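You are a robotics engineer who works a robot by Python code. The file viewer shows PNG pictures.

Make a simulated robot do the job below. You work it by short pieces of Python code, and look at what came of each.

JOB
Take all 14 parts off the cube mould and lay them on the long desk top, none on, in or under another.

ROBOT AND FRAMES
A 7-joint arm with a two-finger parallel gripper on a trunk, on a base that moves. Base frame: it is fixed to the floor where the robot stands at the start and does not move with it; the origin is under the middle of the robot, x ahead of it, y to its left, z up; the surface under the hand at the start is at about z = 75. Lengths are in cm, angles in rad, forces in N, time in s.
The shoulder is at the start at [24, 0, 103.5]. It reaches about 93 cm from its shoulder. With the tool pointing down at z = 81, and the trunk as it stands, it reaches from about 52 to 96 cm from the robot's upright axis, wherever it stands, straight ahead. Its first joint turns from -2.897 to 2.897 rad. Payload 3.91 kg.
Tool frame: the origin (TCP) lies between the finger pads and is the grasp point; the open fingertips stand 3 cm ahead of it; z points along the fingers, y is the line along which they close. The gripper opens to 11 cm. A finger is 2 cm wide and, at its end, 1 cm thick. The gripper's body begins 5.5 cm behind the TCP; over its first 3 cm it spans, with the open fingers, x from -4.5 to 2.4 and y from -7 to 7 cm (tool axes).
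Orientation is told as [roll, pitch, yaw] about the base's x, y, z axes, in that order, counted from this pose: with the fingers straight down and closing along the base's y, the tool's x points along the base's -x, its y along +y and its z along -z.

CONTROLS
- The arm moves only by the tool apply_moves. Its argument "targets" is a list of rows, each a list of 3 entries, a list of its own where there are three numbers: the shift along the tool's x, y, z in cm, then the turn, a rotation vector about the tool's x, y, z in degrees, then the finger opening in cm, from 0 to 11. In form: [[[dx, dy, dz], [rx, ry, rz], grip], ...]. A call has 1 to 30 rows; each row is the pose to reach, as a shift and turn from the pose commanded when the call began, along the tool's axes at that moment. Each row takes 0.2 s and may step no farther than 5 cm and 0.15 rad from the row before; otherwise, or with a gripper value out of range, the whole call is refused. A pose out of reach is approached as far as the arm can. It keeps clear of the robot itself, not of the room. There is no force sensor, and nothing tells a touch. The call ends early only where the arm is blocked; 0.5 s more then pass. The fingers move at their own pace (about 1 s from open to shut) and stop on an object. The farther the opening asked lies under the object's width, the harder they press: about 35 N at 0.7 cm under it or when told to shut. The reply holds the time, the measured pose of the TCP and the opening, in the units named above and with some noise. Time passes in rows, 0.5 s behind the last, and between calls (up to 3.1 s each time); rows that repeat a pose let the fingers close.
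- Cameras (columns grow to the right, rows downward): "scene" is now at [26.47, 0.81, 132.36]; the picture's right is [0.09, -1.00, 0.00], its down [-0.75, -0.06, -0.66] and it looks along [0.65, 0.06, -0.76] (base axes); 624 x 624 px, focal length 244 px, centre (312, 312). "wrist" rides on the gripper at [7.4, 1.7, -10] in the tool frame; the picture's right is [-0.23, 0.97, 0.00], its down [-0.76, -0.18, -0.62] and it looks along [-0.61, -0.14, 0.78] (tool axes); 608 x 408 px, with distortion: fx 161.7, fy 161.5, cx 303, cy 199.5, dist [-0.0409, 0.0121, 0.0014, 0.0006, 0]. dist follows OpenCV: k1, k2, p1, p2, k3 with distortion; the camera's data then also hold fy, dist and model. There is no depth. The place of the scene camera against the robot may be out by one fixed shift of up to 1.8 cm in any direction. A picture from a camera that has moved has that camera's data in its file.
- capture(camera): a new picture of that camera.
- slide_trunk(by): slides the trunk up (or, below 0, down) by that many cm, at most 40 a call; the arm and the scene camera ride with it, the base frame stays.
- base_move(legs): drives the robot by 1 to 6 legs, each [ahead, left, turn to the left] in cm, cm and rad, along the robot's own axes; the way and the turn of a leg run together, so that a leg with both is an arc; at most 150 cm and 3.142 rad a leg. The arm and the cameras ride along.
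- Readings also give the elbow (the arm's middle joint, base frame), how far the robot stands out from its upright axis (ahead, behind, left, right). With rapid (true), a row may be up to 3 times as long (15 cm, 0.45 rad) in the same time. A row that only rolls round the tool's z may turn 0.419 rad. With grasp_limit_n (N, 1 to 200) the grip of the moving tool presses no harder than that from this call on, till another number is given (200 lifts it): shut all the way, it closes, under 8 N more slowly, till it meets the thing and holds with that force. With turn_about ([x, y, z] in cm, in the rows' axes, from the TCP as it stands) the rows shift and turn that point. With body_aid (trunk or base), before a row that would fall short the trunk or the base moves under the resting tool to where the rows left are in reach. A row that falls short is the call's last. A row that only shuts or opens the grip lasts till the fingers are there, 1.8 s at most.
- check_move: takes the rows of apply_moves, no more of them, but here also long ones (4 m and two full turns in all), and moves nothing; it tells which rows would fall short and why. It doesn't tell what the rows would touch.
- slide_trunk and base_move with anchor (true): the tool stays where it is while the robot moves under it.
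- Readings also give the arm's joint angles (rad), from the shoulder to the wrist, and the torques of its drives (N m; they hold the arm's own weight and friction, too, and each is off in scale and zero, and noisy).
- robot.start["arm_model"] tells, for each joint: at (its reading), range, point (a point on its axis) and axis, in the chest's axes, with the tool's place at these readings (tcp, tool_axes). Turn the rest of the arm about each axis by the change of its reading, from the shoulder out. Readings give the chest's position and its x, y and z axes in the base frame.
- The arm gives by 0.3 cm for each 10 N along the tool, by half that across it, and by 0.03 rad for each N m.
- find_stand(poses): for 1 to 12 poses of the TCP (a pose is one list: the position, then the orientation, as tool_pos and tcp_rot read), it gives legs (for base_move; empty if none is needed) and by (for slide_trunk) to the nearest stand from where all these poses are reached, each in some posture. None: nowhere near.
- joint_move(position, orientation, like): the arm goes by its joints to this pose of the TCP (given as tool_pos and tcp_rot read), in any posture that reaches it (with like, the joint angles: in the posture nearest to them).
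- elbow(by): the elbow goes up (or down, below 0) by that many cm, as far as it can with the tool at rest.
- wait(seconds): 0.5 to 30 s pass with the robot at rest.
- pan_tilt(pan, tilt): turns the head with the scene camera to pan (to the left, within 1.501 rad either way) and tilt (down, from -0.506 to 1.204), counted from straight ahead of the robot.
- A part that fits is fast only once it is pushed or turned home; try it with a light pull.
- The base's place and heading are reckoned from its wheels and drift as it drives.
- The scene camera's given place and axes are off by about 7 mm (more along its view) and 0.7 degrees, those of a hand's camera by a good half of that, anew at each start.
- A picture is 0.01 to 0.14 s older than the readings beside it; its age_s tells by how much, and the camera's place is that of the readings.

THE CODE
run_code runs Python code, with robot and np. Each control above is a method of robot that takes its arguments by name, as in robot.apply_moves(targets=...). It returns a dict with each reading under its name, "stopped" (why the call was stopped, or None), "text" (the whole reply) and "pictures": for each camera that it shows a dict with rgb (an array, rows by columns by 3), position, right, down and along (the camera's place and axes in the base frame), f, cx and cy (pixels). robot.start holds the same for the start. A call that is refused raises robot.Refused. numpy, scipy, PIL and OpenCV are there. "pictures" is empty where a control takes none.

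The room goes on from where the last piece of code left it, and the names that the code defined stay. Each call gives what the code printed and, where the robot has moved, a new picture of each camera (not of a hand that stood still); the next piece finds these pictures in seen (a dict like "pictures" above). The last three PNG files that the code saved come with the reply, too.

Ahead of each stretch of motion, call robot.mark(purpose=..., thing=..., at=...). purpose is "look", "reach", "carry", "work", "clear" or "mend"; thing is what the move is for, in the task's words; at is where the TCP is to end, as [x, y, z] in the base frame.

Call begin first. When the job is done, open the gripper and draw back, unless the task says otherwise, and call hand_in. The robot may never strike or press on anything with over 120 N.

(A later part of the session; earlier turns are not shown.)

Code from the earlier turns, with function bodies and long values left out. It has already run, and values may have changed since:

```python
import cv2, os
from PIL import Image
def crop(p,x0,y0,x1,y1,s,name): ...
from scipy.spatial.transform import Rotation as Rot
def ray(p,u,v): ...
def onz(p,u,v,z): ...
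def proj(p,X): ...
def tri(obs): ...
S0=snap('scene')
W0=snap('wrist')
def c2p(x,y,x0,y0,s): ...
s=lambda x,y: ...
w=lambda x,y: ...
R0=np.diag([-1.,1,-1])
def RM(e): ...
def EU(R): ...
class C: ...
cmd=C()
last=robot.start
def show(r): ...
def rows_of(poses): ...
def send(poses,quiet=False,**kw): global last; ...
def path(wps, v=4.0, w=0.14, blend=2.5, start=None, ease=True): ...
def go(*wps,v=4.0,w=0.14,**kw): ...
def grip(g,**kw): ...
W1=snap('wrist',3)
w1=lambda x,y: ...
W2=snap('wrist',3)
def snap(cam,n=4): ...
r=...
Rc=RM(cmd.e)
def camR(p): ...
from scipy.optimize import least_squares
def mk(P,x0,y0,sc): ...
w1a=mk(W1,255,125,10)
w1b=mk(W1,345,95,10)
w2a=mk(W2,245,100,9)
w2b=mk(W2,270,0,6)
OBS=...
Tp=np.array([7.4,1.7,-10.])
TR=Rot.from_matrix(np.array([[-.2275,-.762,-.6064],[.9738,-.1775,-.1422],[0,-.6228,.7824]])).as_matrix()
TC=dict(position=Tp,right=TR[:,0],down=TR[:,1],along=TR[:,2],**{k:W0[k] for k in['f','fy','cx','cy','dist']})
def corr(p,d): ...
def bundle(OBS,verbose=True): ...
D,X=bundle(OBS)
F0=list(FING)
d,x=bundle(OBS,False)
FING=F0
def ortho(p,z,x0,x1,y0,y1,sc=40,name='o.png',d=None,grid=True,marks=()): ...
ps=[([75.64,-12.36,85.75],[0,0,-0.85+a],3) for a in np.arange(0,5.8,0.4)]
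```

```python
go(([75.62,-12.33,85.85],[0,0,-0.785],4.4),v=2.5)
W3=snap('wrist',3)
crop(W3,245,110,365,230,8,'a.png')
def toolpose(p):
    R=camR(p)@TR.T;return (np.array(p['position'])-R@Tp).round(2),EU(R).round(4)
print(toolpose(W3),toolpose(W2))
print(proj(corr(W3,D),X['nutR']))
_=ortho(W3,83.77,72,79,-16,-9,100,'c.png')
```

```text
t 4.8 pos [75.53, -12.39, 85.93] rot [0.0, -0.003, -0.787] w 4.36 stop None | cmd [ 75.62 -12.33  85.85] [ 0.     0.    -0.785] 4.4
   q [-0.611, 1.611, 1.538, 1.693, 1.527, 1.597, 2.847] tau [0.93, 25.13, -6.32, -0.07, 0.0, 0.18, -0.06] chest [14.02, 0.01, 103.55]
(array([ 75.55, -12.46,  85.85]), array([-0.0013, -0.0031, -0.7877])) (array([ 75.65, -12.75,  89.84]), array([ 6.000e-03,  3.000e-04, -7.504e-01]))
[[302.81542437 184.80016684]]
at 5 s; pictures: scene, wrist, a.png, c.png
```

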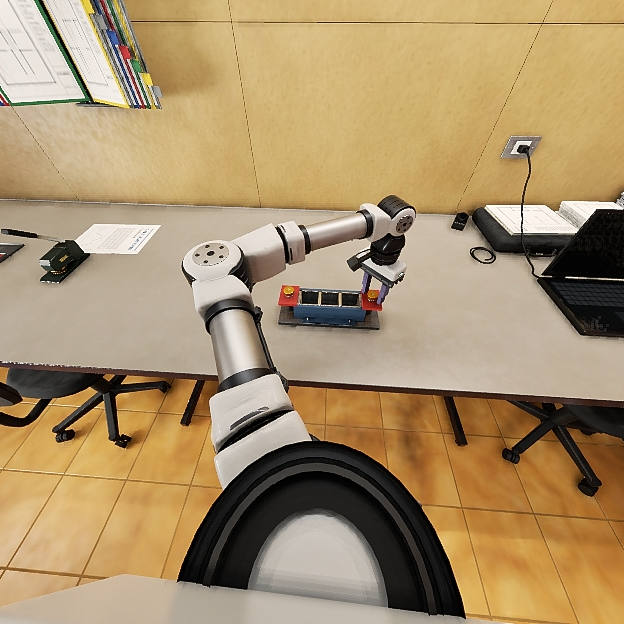

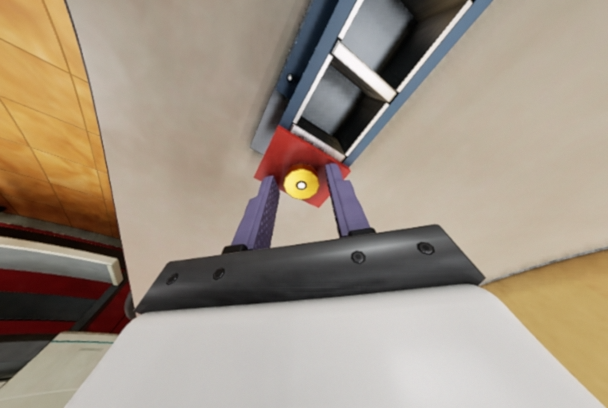

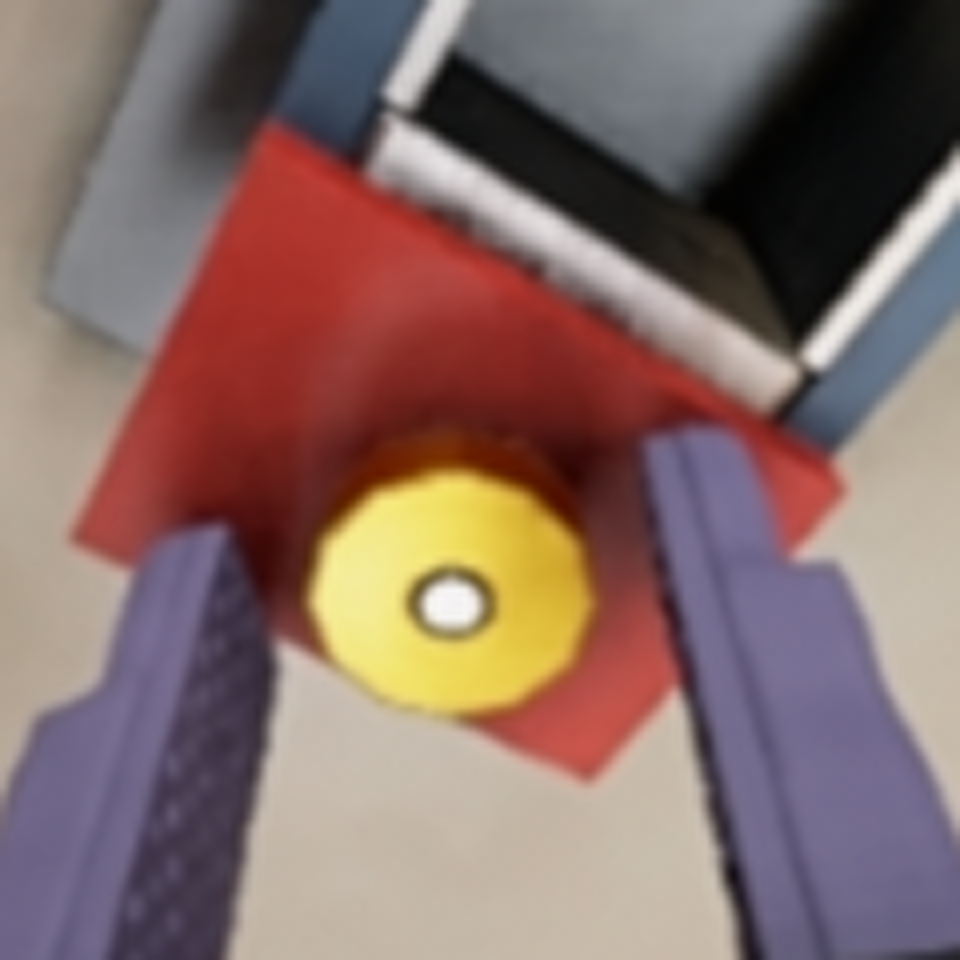

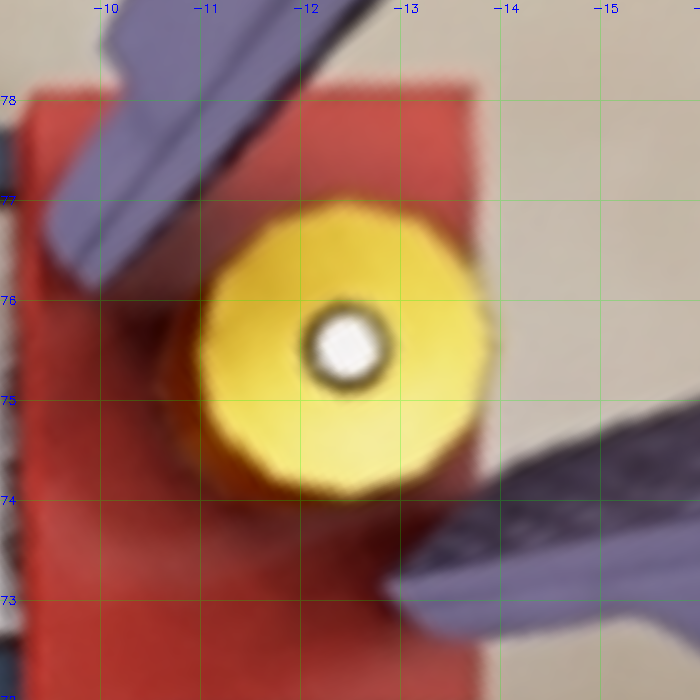

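```python
robot.mark(purpose='work',thing='right nut',at=[75.62,-12.33,85.85])
grip(0,grasp_limit_n=40)
def roll(to,g=None,step=0.40,**kw):
    y0=cmd.e[2];n=max(1,int(np.ceil(abs(to-y0)/step)))
    return send([(cmd.p.copy(),np.r_[cmd.e[:2],y0+(to-y0)*(i+1)/n],cmd.g if g is None else g) for i in range(n)],**kw)
roll(-0.385,step=0.2)
W4=snap('wrist',3);crop(W4,245,110,365,230,8,'a.png');print(toolpose(W4))
_=ortho(W4,81.4,69,82,-17,5,50,'c.png')
```

```text
t 5.8 pos [75.57, -12.35, 85.94] rot [0.001, -0.003, -0.787] w 2.81 stop None | cmd [ 75.62 -12.33  85.85] [ 0.     0.    -0.785] 0
   q [-0.611, 1.613, 1.538, 1.693, 1.527, 1.595, 2.847] tau [0.8, 24.9, -5.99, -0.09, -0.05, 0.17, 0.0] chest [14.02, 0.01, 103.55]
t 6.6 pos [75.55, -12.22, 85.75] rot [0.0, -0.004, -0.384] w 2.81 stop None | cmd [ 75.62 -12.33  85.85] [ 0.     0.    -0.385] 0
   q [-0.613, 1.62, 1.545, 1.693, 1.522, 1.588, 2.443] tau [1.11, 25.25, -5.82, 0.11, -0.15, -0.14, -0.07] chest [14.02, 0.01, 103.55]
(array([ 75.77, -12.32,  85.92]), array([ 1.000e-04, -5.500e-03, -3.815e-01]))
at 7 s; pictures: scene, wrist, a.png, c.png
```

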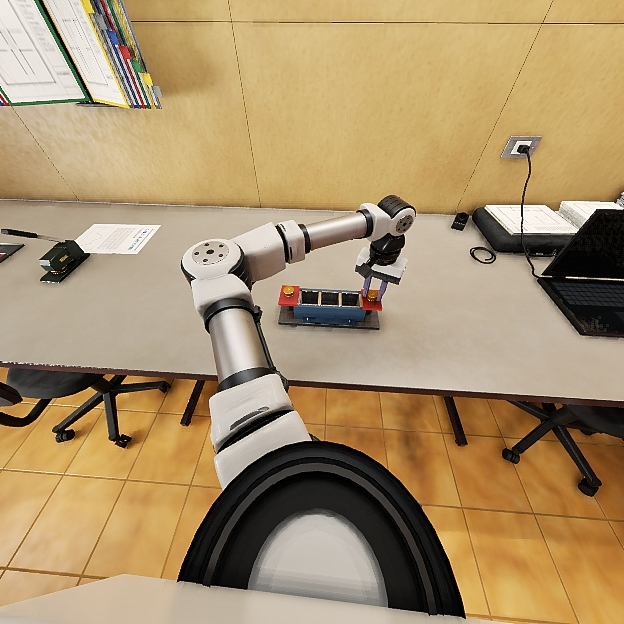

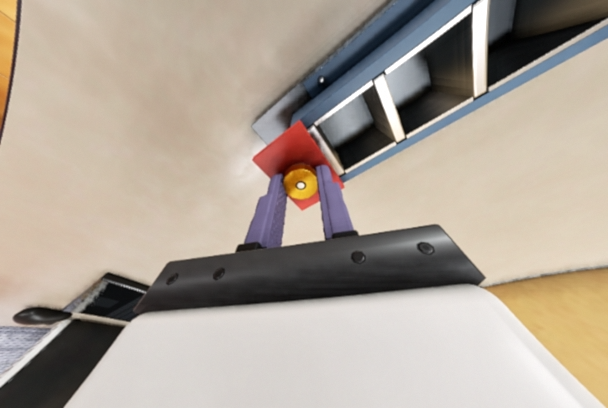

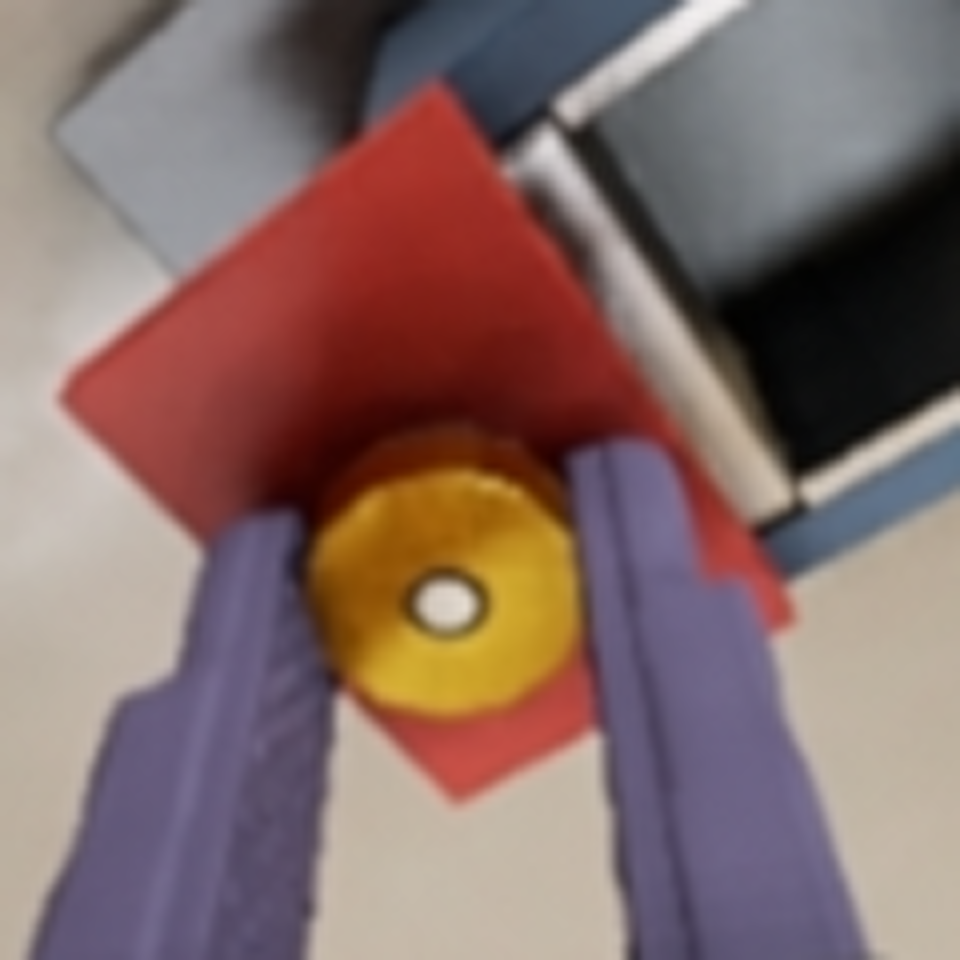

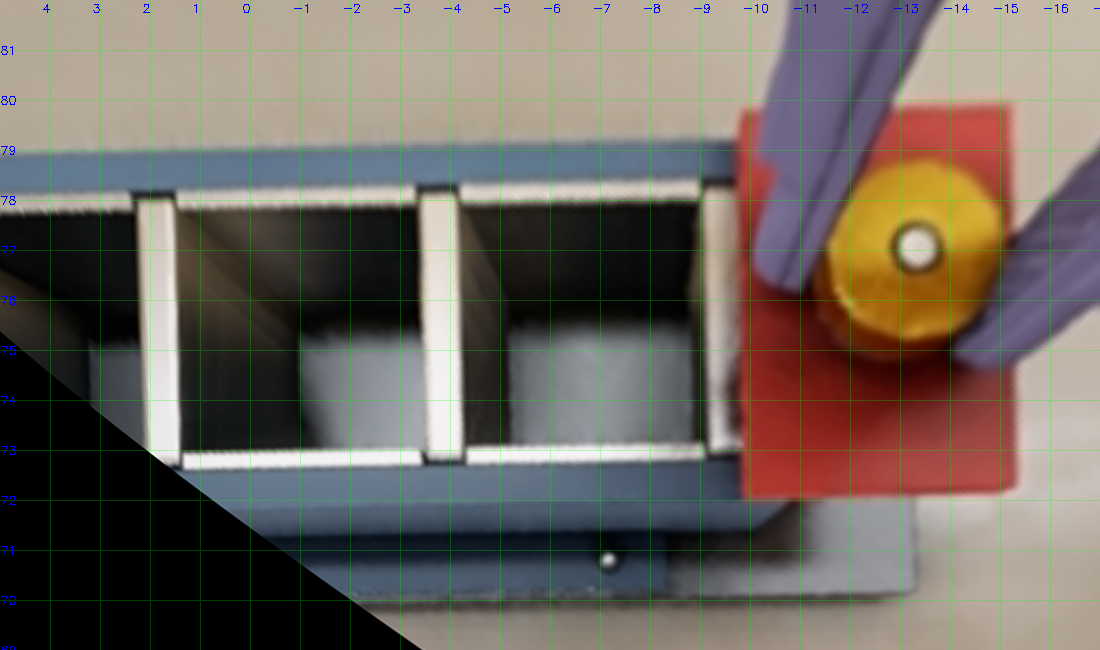

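```python
roll(2.4)
W5=snap('wrist',3);print(toolpose(W5))
roll(4.975)
W6=snap('wrist',3);print(toolpose(W6))
crop(W5,245,110,365,230,8,'a.png');crop(W6,245,110,365,230,8,'b.png');Image.fromarray(W5['rgb']).resize((1216,816),Image.BICUBIC).save('c.png')
```

```text
t 8.4 pos [75.39, -12.1, 85.82] rot [0.003, -0.007, 2.402] w 2.81 stop None | cmd [ 75.62 -12.33  85.85] [0.  0.  2.4] 0
   q [-0.611, 1.682, 1.599, 1.689, 1.459, 1.536, -0.335] tau [1.76, 24.08, -6.4, -1.13, 0.97, -2.63, -0.19] chest [13.97, 0.03, 103.52]
(array([ 75.36, -12.18,  85.9 ]), array([ 0.003 , -0.0081,  2.4012]))
t 10.3 pos [75.37, -12.3, 85.95] rot [-0.001, -0.003, -1.309] w 2.81 stop None | cmd [ 75.62 -12.33  85.85] [0.    0.    4.975] 0
   q [-0.604, 1.772, 1.681, 1.689, 1.381, 1.44, -2.894] tau [1.08, 24.6, -5.37, -1.0, 0.51, -0.38, -0.17] chest [13.93, 0.06, 103.51]
(array([ 75.49, -12.66,  85.93]), array([-2.3000e-03, -1.2000e-03, -1.3094e+00]))
at 10 s; pictures: scene, wrist, a.png, b.png, c.png
```

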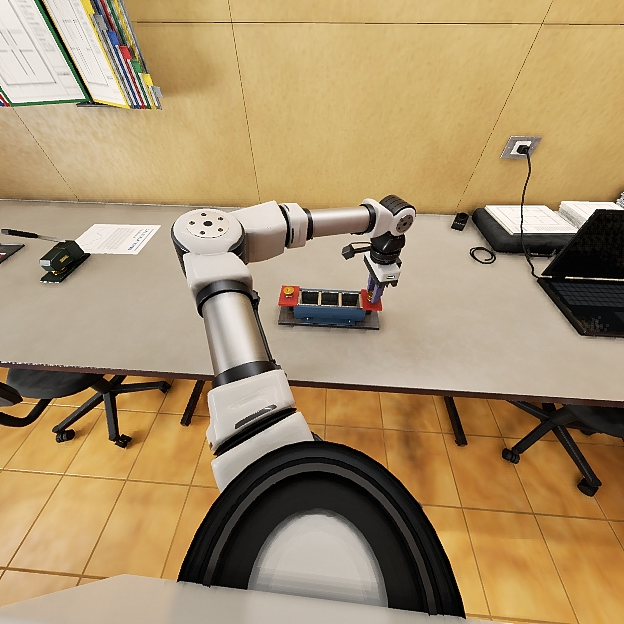

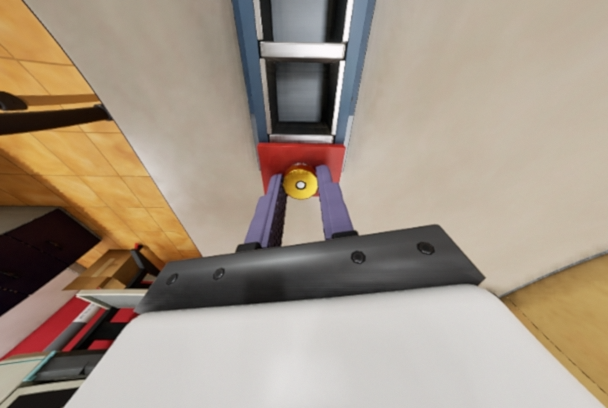

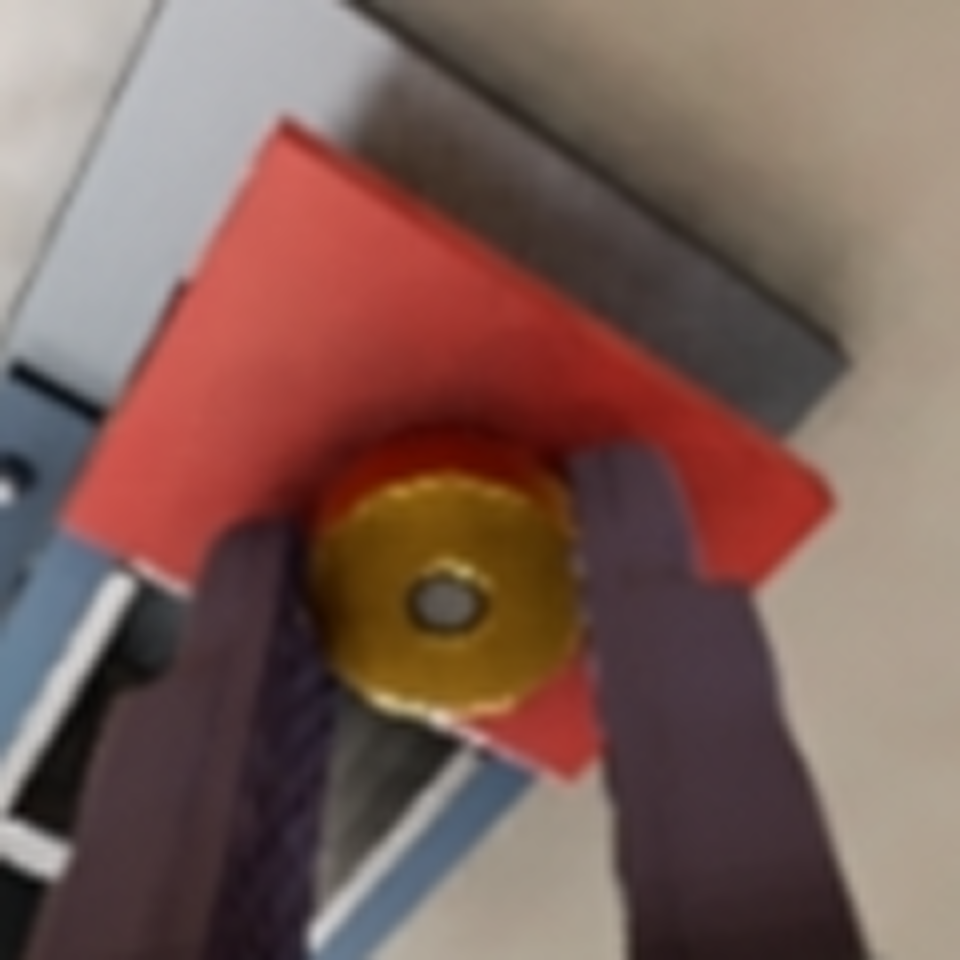

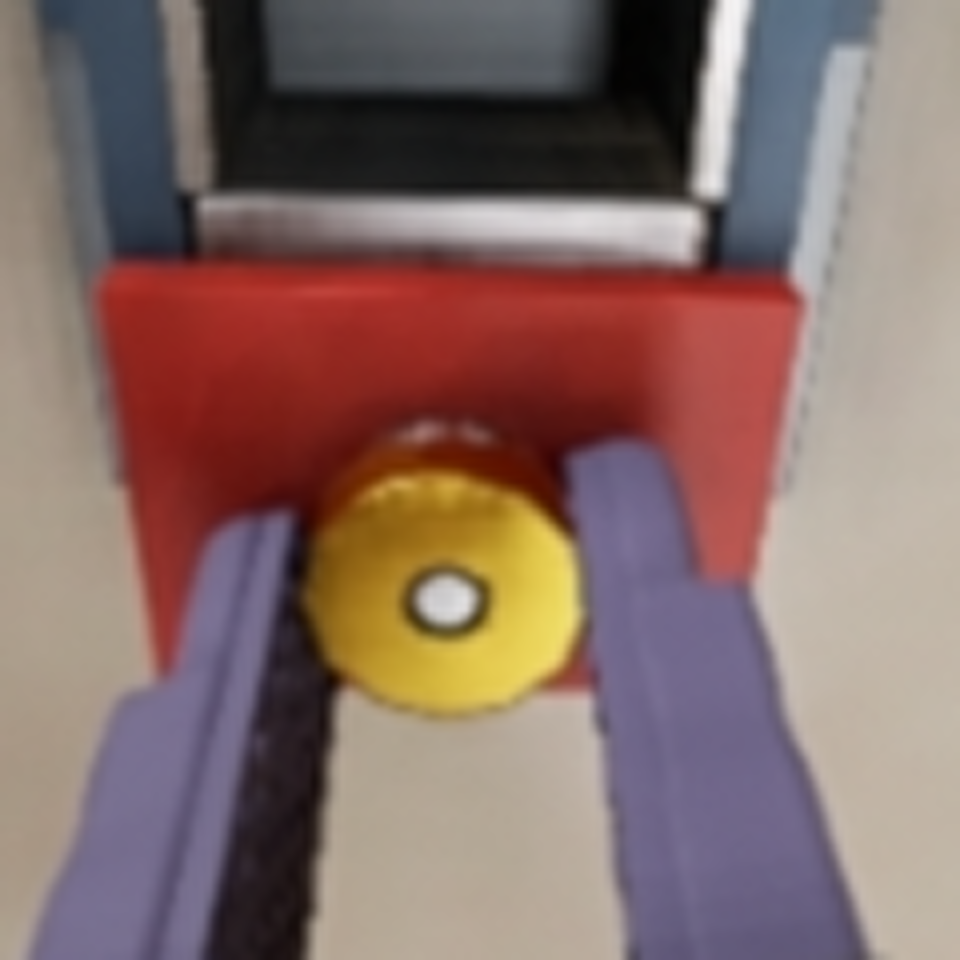

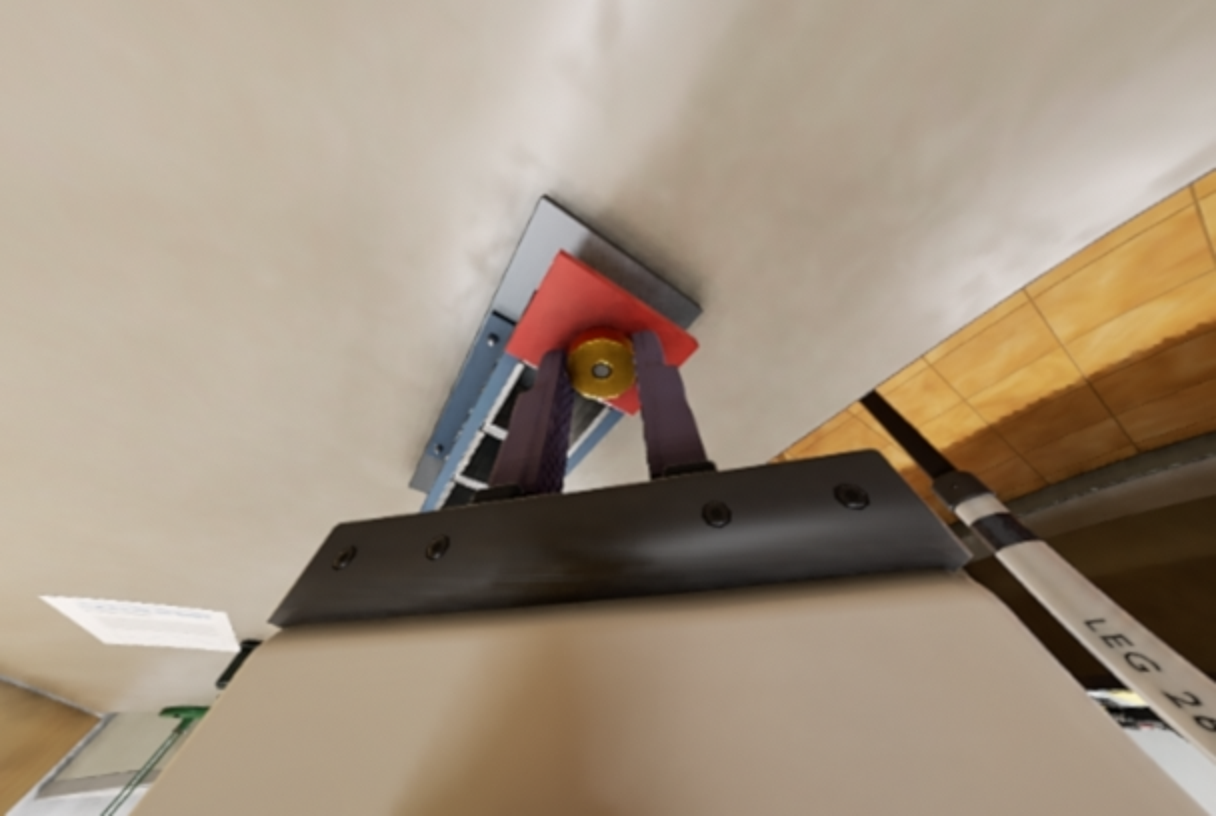

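```python
w3=mk(W3,245,110,8);w4=mk(W4,245,110,8);w5=mk(W5,245,110,8);w6=mk(W6,245,110,8);w5f=mk(W5,0,0,2)
OBS['rFR']+=[w3(72,541),w4(58,400),w5(836,503)];OBS['rBR']+=[w3(592,785),w4(457,805),w5(281,133)]
OBS['rBL']+=[w3(847,490),w4(798,620),w5(62,527),w6(803,303)];OBS['rFL']+=[w3(266,133),w4(443,88),w5(573,783),w6(100,290)]
OBS['bFR']+=[w3(42,298),w4(52,131),w5(848,362)];OBS['nutR']+=[w3(451,603),w4(445,603)]
OBS['pinR']+=[(W3,290.3,77.5),(W4,321.5,80)]
FING=F0+[((1,-1,4.36),w3(225,525)),((-1,-1,4.36),w3(277,660)),((1,1,4.36),w3(641,440))]
def bundle(OBS,verbose=True):
    global CC
    names=list(OBS);X0=np.array([tri(OBS[n])[0] for n in names])
    cams=[]
    for n in names:
        for o in OBS[n]:
            if not any(o[0] is c for c in cams):cams.append(o[0])
    nc=len(cams)
    def f(x):
        d=x[:6];a,zt,dg=x[6:9];E=x[9:9+6*nc].reshape(-1,6);X=x[9+6*nc:].reshape(-1,3);res=[]
        cc={id(c):corr(corr(c,d),e) for c,e in zip(cams,E)}
        for n,Xi in zip(names,X):
            for p,u,v in OBS[n]:res+=list((proj(cc[id(p)],Xi)[0]-[u,v])/0.4)
        tc=corr(TC,d)
        for (sx,sy,g),(p,u,v) in FING:res+=list((proj(tc,[sx*a,sy*(g+dg)/2,zt])[0]-[u,v])/0.5)
        res+=list(d[:3]/[.3,.3,.5])+list(d[3:]/0.007)+[(a-1)/0.1,(zt-3)/0.1,dg/.15]+list((E/[.09,.09,.09,.002,.002,.002]).ravel())
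        return np.array(res)
    r=least_squares(f,np.r_[np.zeros(6),1,3,0,np.zeros(6*nc),X0.ravel()],loss='soft_l1')
    X=dict(zip(names,r.x[9+6*nc:].reshape(-1,3)));E=r.x[9:9+6*nc].reshape(-1,6)
    for c,e in zip(cams,E):c['E']=e
    if verbose:
        print('d',r.x[:9].round(4),'rms',np.sqrt(np.mean(r.fun**2)),'tool shift',TR@r.x[:3])
        for n in names:print(n,X[n].round(2))
        for c,e in zip(cams,E):print(toolpose(corr(c,e)))
    return r.x[:6],X
D,X=bundle(OBS)
def fx(p): return corr(corr(p,D),p.get('E',np.zeros(6)))
for p in(W3,W4,W5,W6):print(proj(fx(p),X['nutR']).round(1))
print(w5(448,600)[1:],w6(447,598)[1:])
ims=[cv2.resize(p['rgb'][155:205,275:325],None,fx=10,fy=10,interpolation=cv2.INTER_CUBIC) for p in(W3,W4,W5,W6)]
Image.fromarray(np.vstack([np.hstack(ims[:2]),np.hstack(ims[2:])])).save('a.png')
S6=snap('scene');ims=[cv2.resize(p['rgb'][275:335,345:405],None,fx=10,fy=10,interpolation=cv2.INTER_CUBIC) for p in(S0,S6)];Image.fromarray(np.hstack(ims)).save('b.png')
```

```text
d [ 1.4180e-01 -3.5760e-01  4.5290e-01 -1.1000e-03  5.0000e-03  5.0000e-04
  9.3970e-01  2.9711e+00  2.5960e-01] rms 0.5371241828778799 tool shift [-0.03440922  0.13735791  0.5771176 ]
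nutR [ 75.48 -12.32  84.11]
rFR [ 71.9  -14.92  82.27]
rBR [ 79.18 -14.83  82.34]
rBL [79.1  -9.66 82.31]
rFL [71.79 -9.73 82.21]
bFR [ 70.11 -15.21  76.53]
pinR [70.92 -6.8  77.63]
d2F [72.72 -3.69 81.46]
d2B [77.92 -3.66 81.77]
d3B [77.81  2.01 81.79]
d3F [72.31  1.92 82.05]
bFL [69.64 13.45 76.57]
lFL [71.53 13.37 82.17]
pinL [70.86  5.29 77.23]
(array([ 54.92,  -9.35, 112.98]), array([-0.0006, -0.0007, -0.0001]))
(array([69.  , -7.1 , 97.04]), array([-0.0001,  0.0006,  0.0011]))
(array([ 75.61, -12.91,  89.89]), array([ 0.0053,  0.    , -0.751 ]))
(array([ 75.58, -12.49,  85.86]), array([-0.0013, -0.0036, -0.7869]))
(array([ 75.67, -12.39,  85.87]), array([-3.000e-04, -5.000e-03, -3.824e-01]))
(array([ 75.4 , -12.15,  85.91]), array([ 0.0028, -0.0081,  2.4013]))
(array([ 75.52, -12.43,  85.97]), array([-1.7000e-03, -6.0000e-04, -1.3099e+00]))
[[301.  185.1]]
[[300.2 184.9]]
[[301.1 184.8]]
[[300.5 185.2]]
(300.5625, 184.5625) (300.4375, 184.3125)
at 10 s; pictures: a.png, b.png
```

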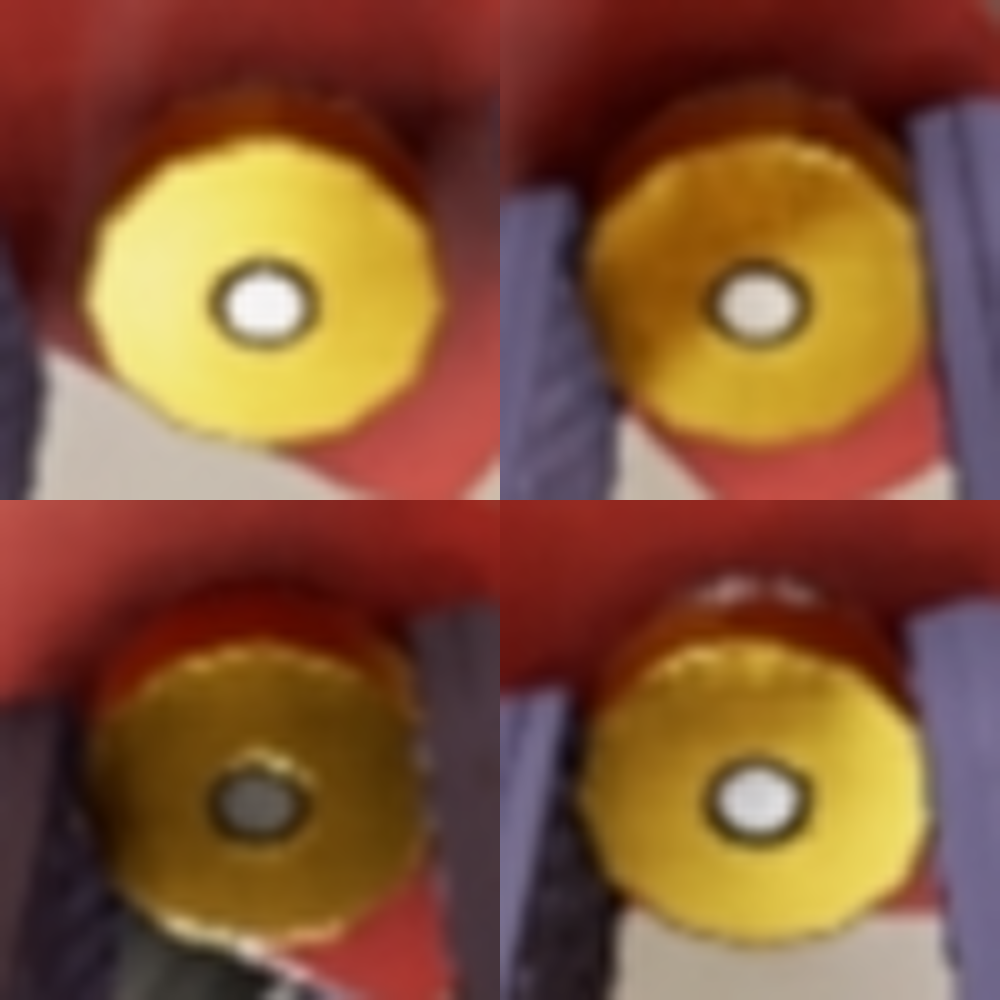

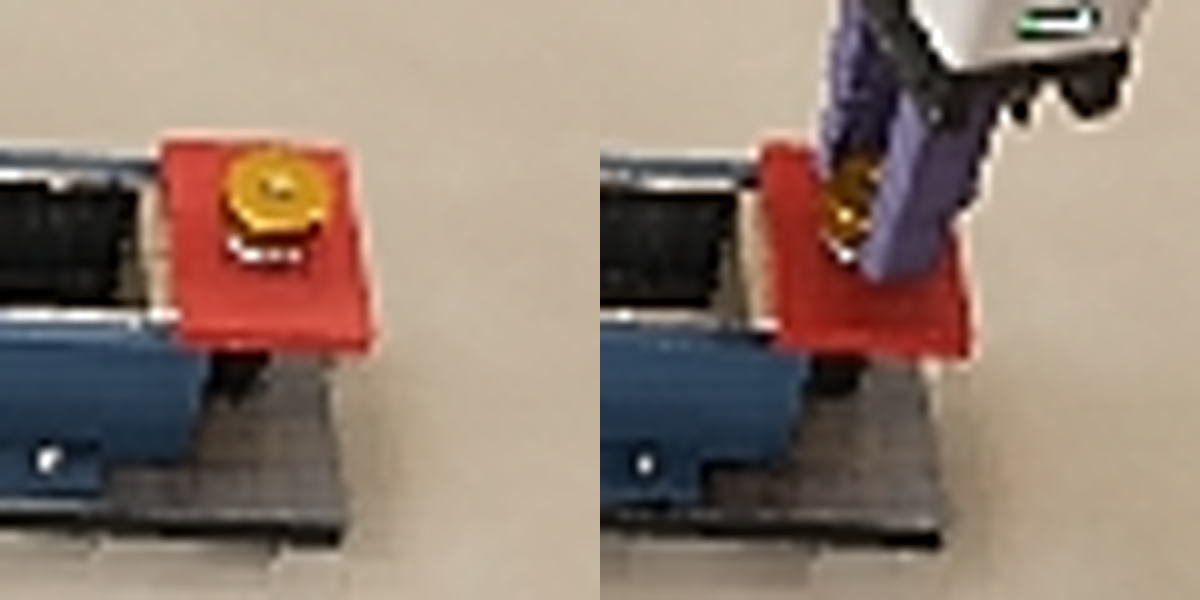

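```python
send([([75.5,-12.35,86.3],cmd.e.copy(),0)])
W7=snap('wrist',3);print(toolpose(W7))
ims=[cv2.resize(p['rgb'][125:215,255:355],None,fx=6,fy=6,interpolation=cv2.INTER_CUBIC) for p in(W6,W7)]
Image.fromarray(np.hstack(ims)).save('a.png')
```

```text
t 10.7 pos [75.37, -12.3, 85.95] rot [0.0, -0.003, -1.306] w 2.81 stop None | cmd [ 75.5  -12.35  86.3 ] [0.    0.    4.975] 0
   q [-0.606, 1.773, 1.679, 1.693, 1.379, 1.44, -2.899] tau [0.83, 28.83, -8.01, -1.4, 0.14, 0.07, -0.09] chest [14.02, 0.12, 103.57]
(array([ 75.58, -12.51,  85.95]), array([-0.0017, -0.0014, -1.3049]))
at 11 s; pictures: scene, wrist, a.png
```

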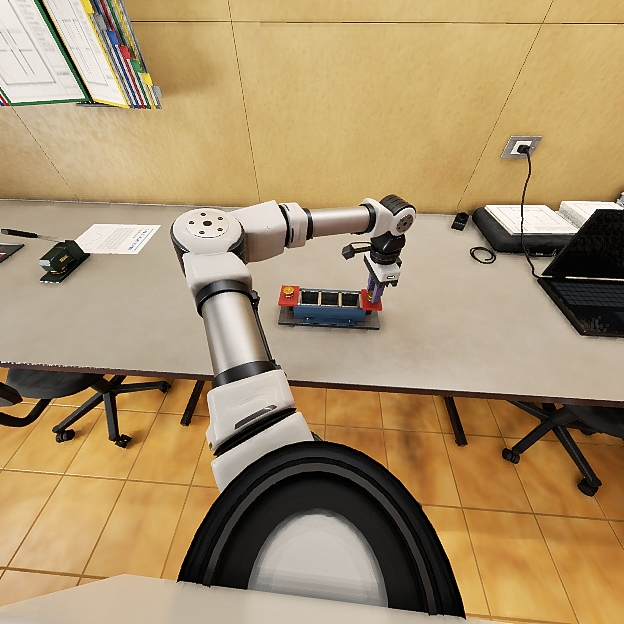

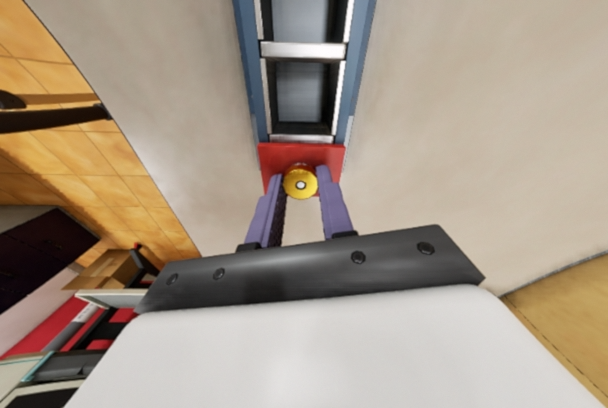

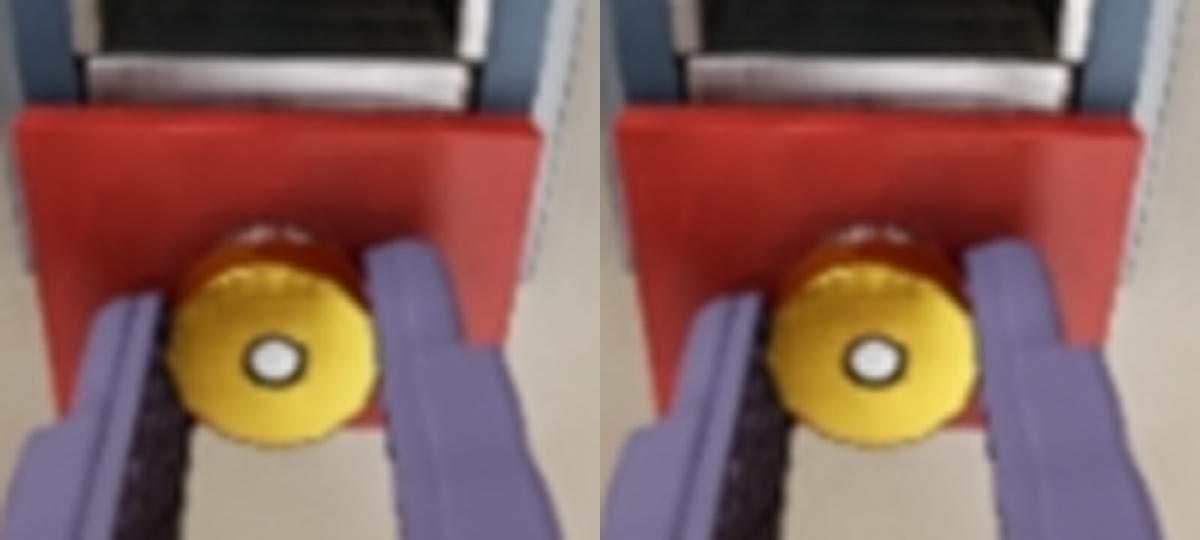

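```python
YA,YB=-0.785,4.975
def rolls(p,y0,y1,g,step=0.41):
    n=int(np.ceil(abs(y1-y0)/step));return [(np.array(p,float),np.array([0,0,y0+(y1-y0)*(i+1)/n]),g) for i in range(n)]
def stroke(xy,z,ya=None,yb=None,lift=0.35,back=True):
    ya=YA if ya is None else ya;yb=YB if yb is None else yb
    p=np.r_[xy,z];y=cmd.e[2]
    if back:
        ps=[(cmd.p.copy(),cmd.e.copy(),3.9),(p,np.array([0,0,y-0.13]),3.9)]+rolls(p,y-0.13,ya,3.9)+[(p,np.array([0,0,ya]),0)]
        r=send(ps)
    p2=p+[0,0,lift]
    return send([(p2,np.array([0,0,ya+0.13]),0)]+rolls(p2,ya+0.13,yb,0))
stroke([75.5,-12.33],85.95)
W8=snap('wrist',3);print(toolpose(W8))
def cmpv(ps,name='a.png',box=(255,125,355,215),sc=6):
    Image.fromarray(np.hstack([cv2.resize(p['rgb'][box[1]:box[3],box[0]:box[2]],None,fx=sc,fy=sc,interpolation=cv2.INTER_CUBIC) for p in ps])).save(name)
cmpv([W7,W8])
```

```text
t 15.3 pos [75.55, -12.4, 86.0] rot [0.003, 0.003, -0.785] w 2.84 stop None | cmd [ 75.5  -12.33  85.95] [ 0.     0.    -0.785] 0
   q [-0.611, 1.625, 1.541, 1.693, 1.515, 1.599, 2.843] tau [1.72, 23.61, -6.05, 0.46, -0.59, -0.04, -0.07] chest [14.01, 0.11, 103.41]
t 18.8 pos [75.5, -12.33, 86.05] rot [0.003, 0.0, -1.303] w 2.83 stop None | cmd [ 75.5  -12.33  86.3 ] [0.    0.    4.975] 0
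   q [-0.607, 1.782, 1.686, 1.698, 1.377, 1.431, -2.902] tau [2.05, 27.93, -7.74, -1.16, 0.02, -1.02, -0.14] chest [14.05, -0.05, 103.84]
(array([ 75.58, -12.31,  86.23]), array([ 2.3000e-03, -3.0000e-04, -1.3046e+00]))
at 19 s; pictures: scene, wrist, a.png
```

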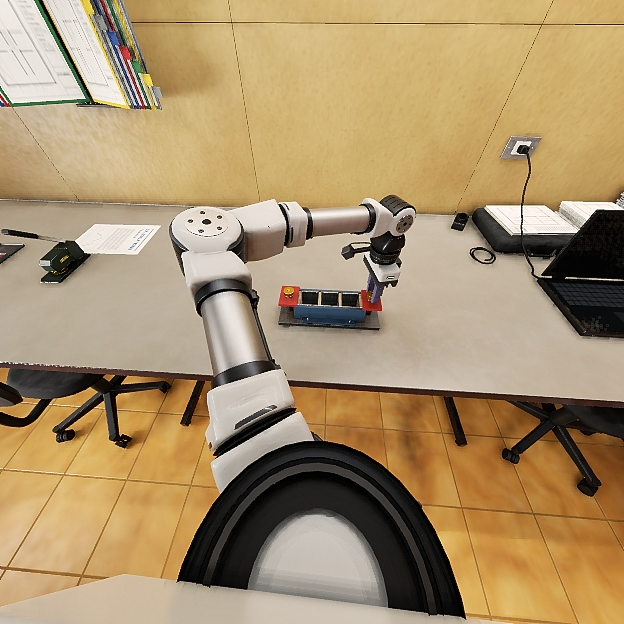

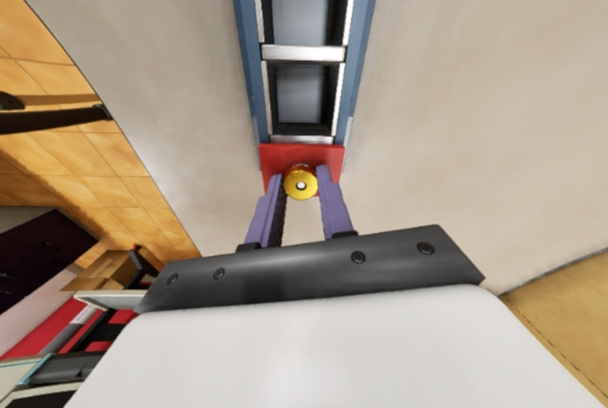

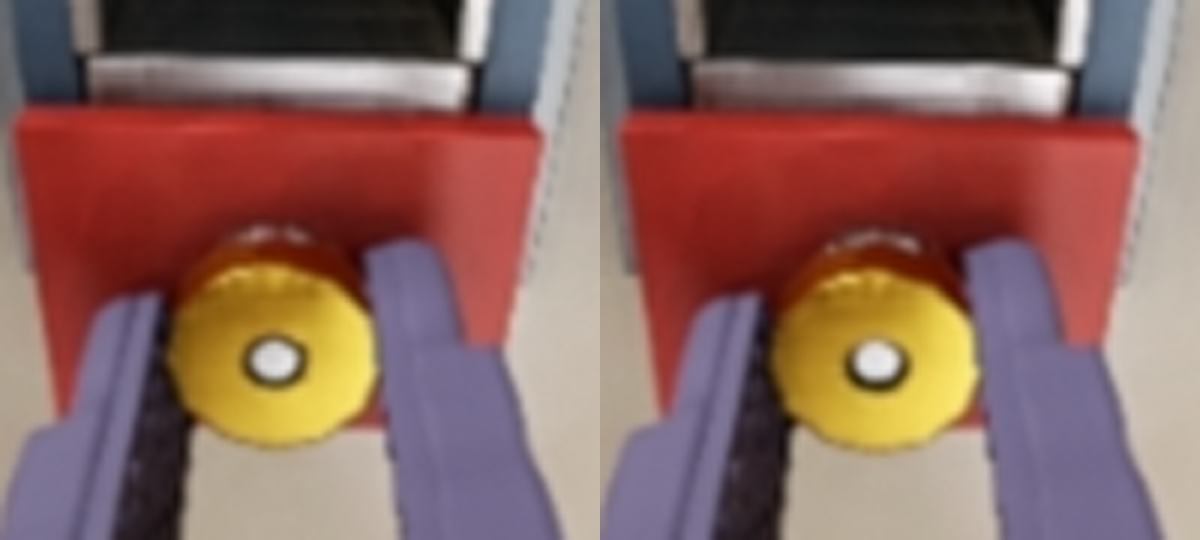

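```python
def rise(ref,p,z=81.75,box=(71.5,79.5,-9.3,-1)):
    q=dict(ref);q['rgb']=p['rgb']
    a=cv2.cvtColor(ortho(ref,z,*box,20,None,grid=False),cv2.COLOR_RGB2GRAY).astype(np.float32)
    b=cv2.cvtColor(ortho(q,z,*box,20,None,grid=False),cv2.COLOR_RGB2GRAY).astype(np.float32)
    M=np.eye(2,3,dtype=np.float32);cc,M=cv2.findTransformECC(a,b,M,cv2.MOTION_AFFINE,(3,100,1e-6),None,5)
    sc=np.sqrt(abs(np.linalg.det(M[:,:2])));h=corr(ref,D)['position'][2]-z
    return round(h/sc-h,3)
print(rise(W6,W7),rise(W6,W8))
stroke([75.5,-12.33],86.1,lift=0.4)
W9=snap('wrist',3);print(toolpose(W9),rise(W6,W9));cmpv([W8,W9])
```

```text
-0.006 0.044
t 23.5 pos [75.5, -12.44, 86.17] rot [0.0, -0.001, -0.788] w 2.85 stop None | cmd [ 75.5  -12.33  86.1 ] [ 0.     0.    -0.785] 0
   q [-0.613, 1.623, 1.536, 1.691, 1.515, 1.597, 2.848] tau [1.32, 24.16, -5.85, 0.23, -0.45, 0.05, -0.07] chest [14.08, 0.02, 103.37]
t 27.0 pos [75.49, -12.27, 86.16] rot [-0.001, 0.0, -1.309] w 2.85 stop None | cmd [ 75.5  -12.33  86.5 ] [0.    0.    4.975] 0
   q [-0.602, 1.81, 1.707, 1.693, 1.346, 1.412, -2.889] tau [0.69, 27.8, -8.46, -1.65, 0.09, -0.55, -0.19] chest [13.99, -0.01, 103.61]
(array([ 75.61, -12.37,  86.31]), array([-1.500e-03, -1.000e-04, -1.309e+00])) 0.172
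at 27 s; pictures: scene, wrist, a.png
```

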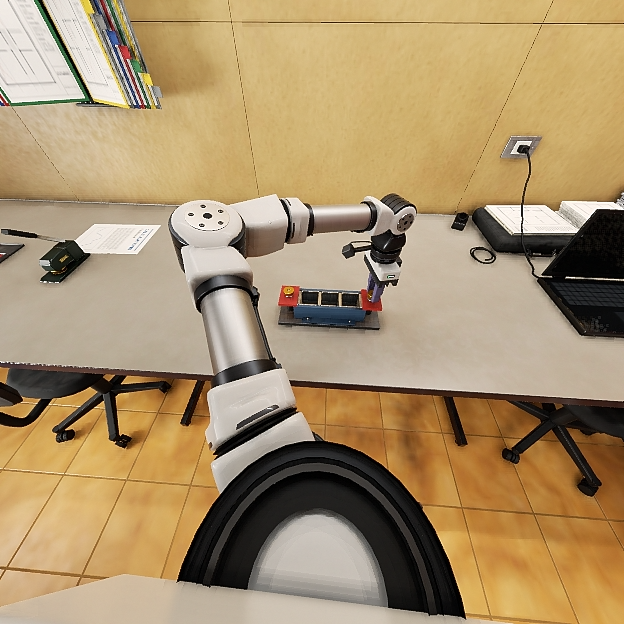

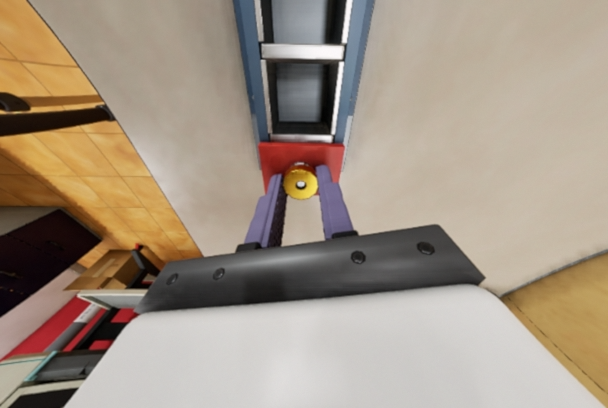

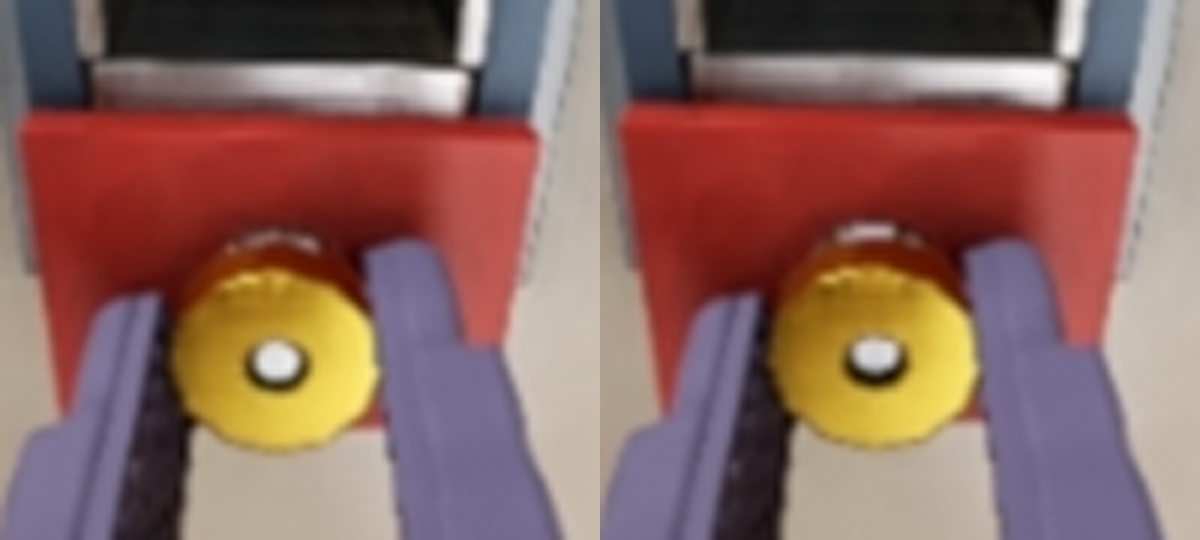

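```python
def load(r): t=r['joint torques'];return t[1]-t[2]
zz=86.1;Ws=[]
for k in range(3):
    zz+=0.1
    r=stroke([75.5,-12.33],zz,lift=0.42)
    p=snap('wrist',2);Ws.append(p);print('load',load(r),'rise',rise(W6,p))
    if load(r)<33.8:break
cmpv(Ws,sc=4)
```

```text
t 31.5 pos [75.5, -12.23, 86.15] rot [0.002, -0.002, -0.788] w 2.85 stop None | cmd [ 75.5  -12.33  86.2 ] [ 0.     0.    -0.785] 0
   q [-0.613, 1.625, 1.534, 1.693, 1.515, 1.599, 2.847] tau [1.57, 24.61, -5.92, 0.52, -0.45, 0.06, -0.1] chest [14.05, 0.06, 103.36]
t 35.0 pos [75.41, -12.31, 86.26] rot [0.0, -0.003, -1.312] w 2.83 stop None | cmd [ 75.5  -12.33  86.62] [0.    0.    4.975] 0
   q [-0.604, 1.827, 1.712, 1.695, 1.33, 1.4, -2.883] tau [1.35, 29.1, -7.91, -2.22, 0.15, -0.09, -0.07] chest [14.09, 0.05, 103.38]
load 37.010000000000005 rise 0.229
t 39.5 pos [75.38, -12.26, 86.26] rot [0.004, -0.005, -0.784] w 2.84 stop None | cmd [ 75.5  -12.33  86.3 ] [ 0.     0.    -0.785] 0
   q [-0.616, 1.634, 1.538, 1.698, 1.51, 1.592, 2.843] tau [1.65, 24.96, -5.8, 0.62, -0.48, 0.01, -0.13] chest [14.05, 0.06, 103.34]
t 43.0 pos [75.34, -12.36, 86.65] rot [0.002, 0.002, -1.307] w 2.82 stop None | cmd [ 75.5  -12.33  86.72] [0.    0.    4.975] 0
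   q [-0.599, 1.848, 1.726, 1.695, 1.314, 1.391, -2.885] tau [0.35, 25.06, -5.67, -1.53, 0.2, 0.02, -0.12] chest [14.06, 0.09, 103.48]
load 30.729999999999997 rise 0.506
at 43 s; pictures: scene, wrist, a.png
```

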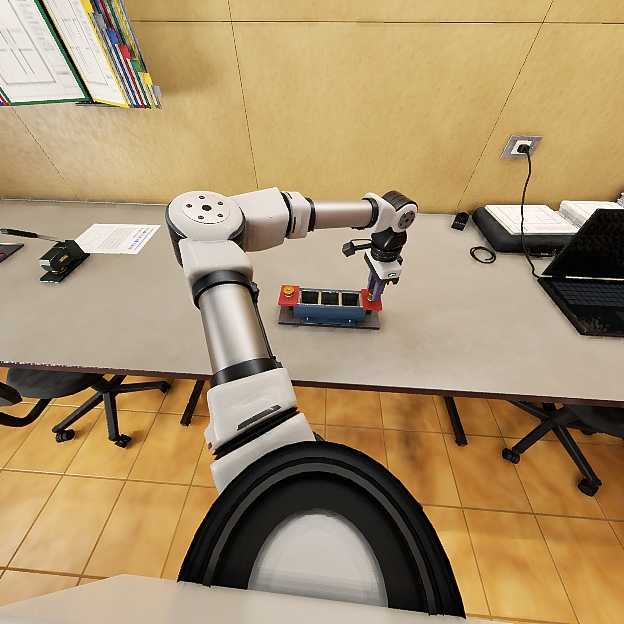

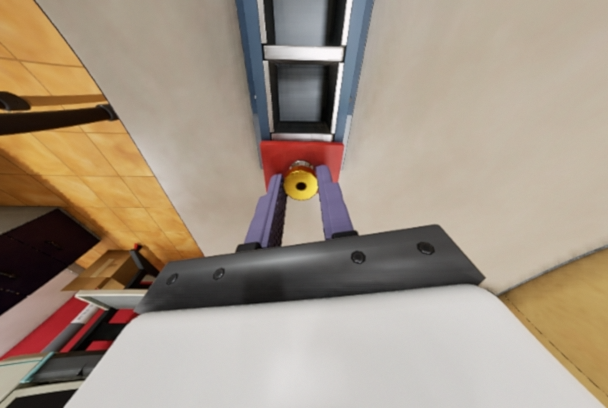

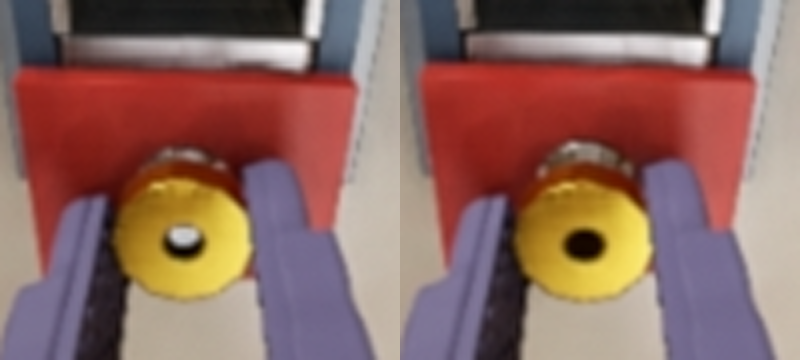

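```python
robot.mark(purpose='carry',thing='right nut',at=[68,-22,78.6])
go(([75.5,-12.33,89.3],None,0,1.5),([70,-21,88.5],[0,0,4.4],0),([68,-22,79.6],[0,0,4.0],0,2.5))
W10=snap('wrist',3);S10=snap('scene');print(toolpose(W10),load(last))
crop(S10,335,270,435,370,10,'a.png');crop(W10,245,110,365,230,8,'b.png')
```

```text
t 45.5 pos [67.79, -22.12, 79.69] rot [-0.002, 0.0, -2.286] w 2.82 stop None | cmd [ 68.  -22.   79.6] [0. 0. 4.] 0.0
   q [-0.429, 1.723, 1.773, 1.84, 1.473, 1.339, -2.238] tau [0.44, 24.02, -5.69, -0.37, 0.14, 0.03, -0.12] chest [14.03, -0.03, 103.3]
(array([ 67.95, -22.19,  79.6 ]), array([-0.0032, -0.0024, -2.2861])) 29.71
at 46 s; pictures: scene, wrist, a.png, b.png
```

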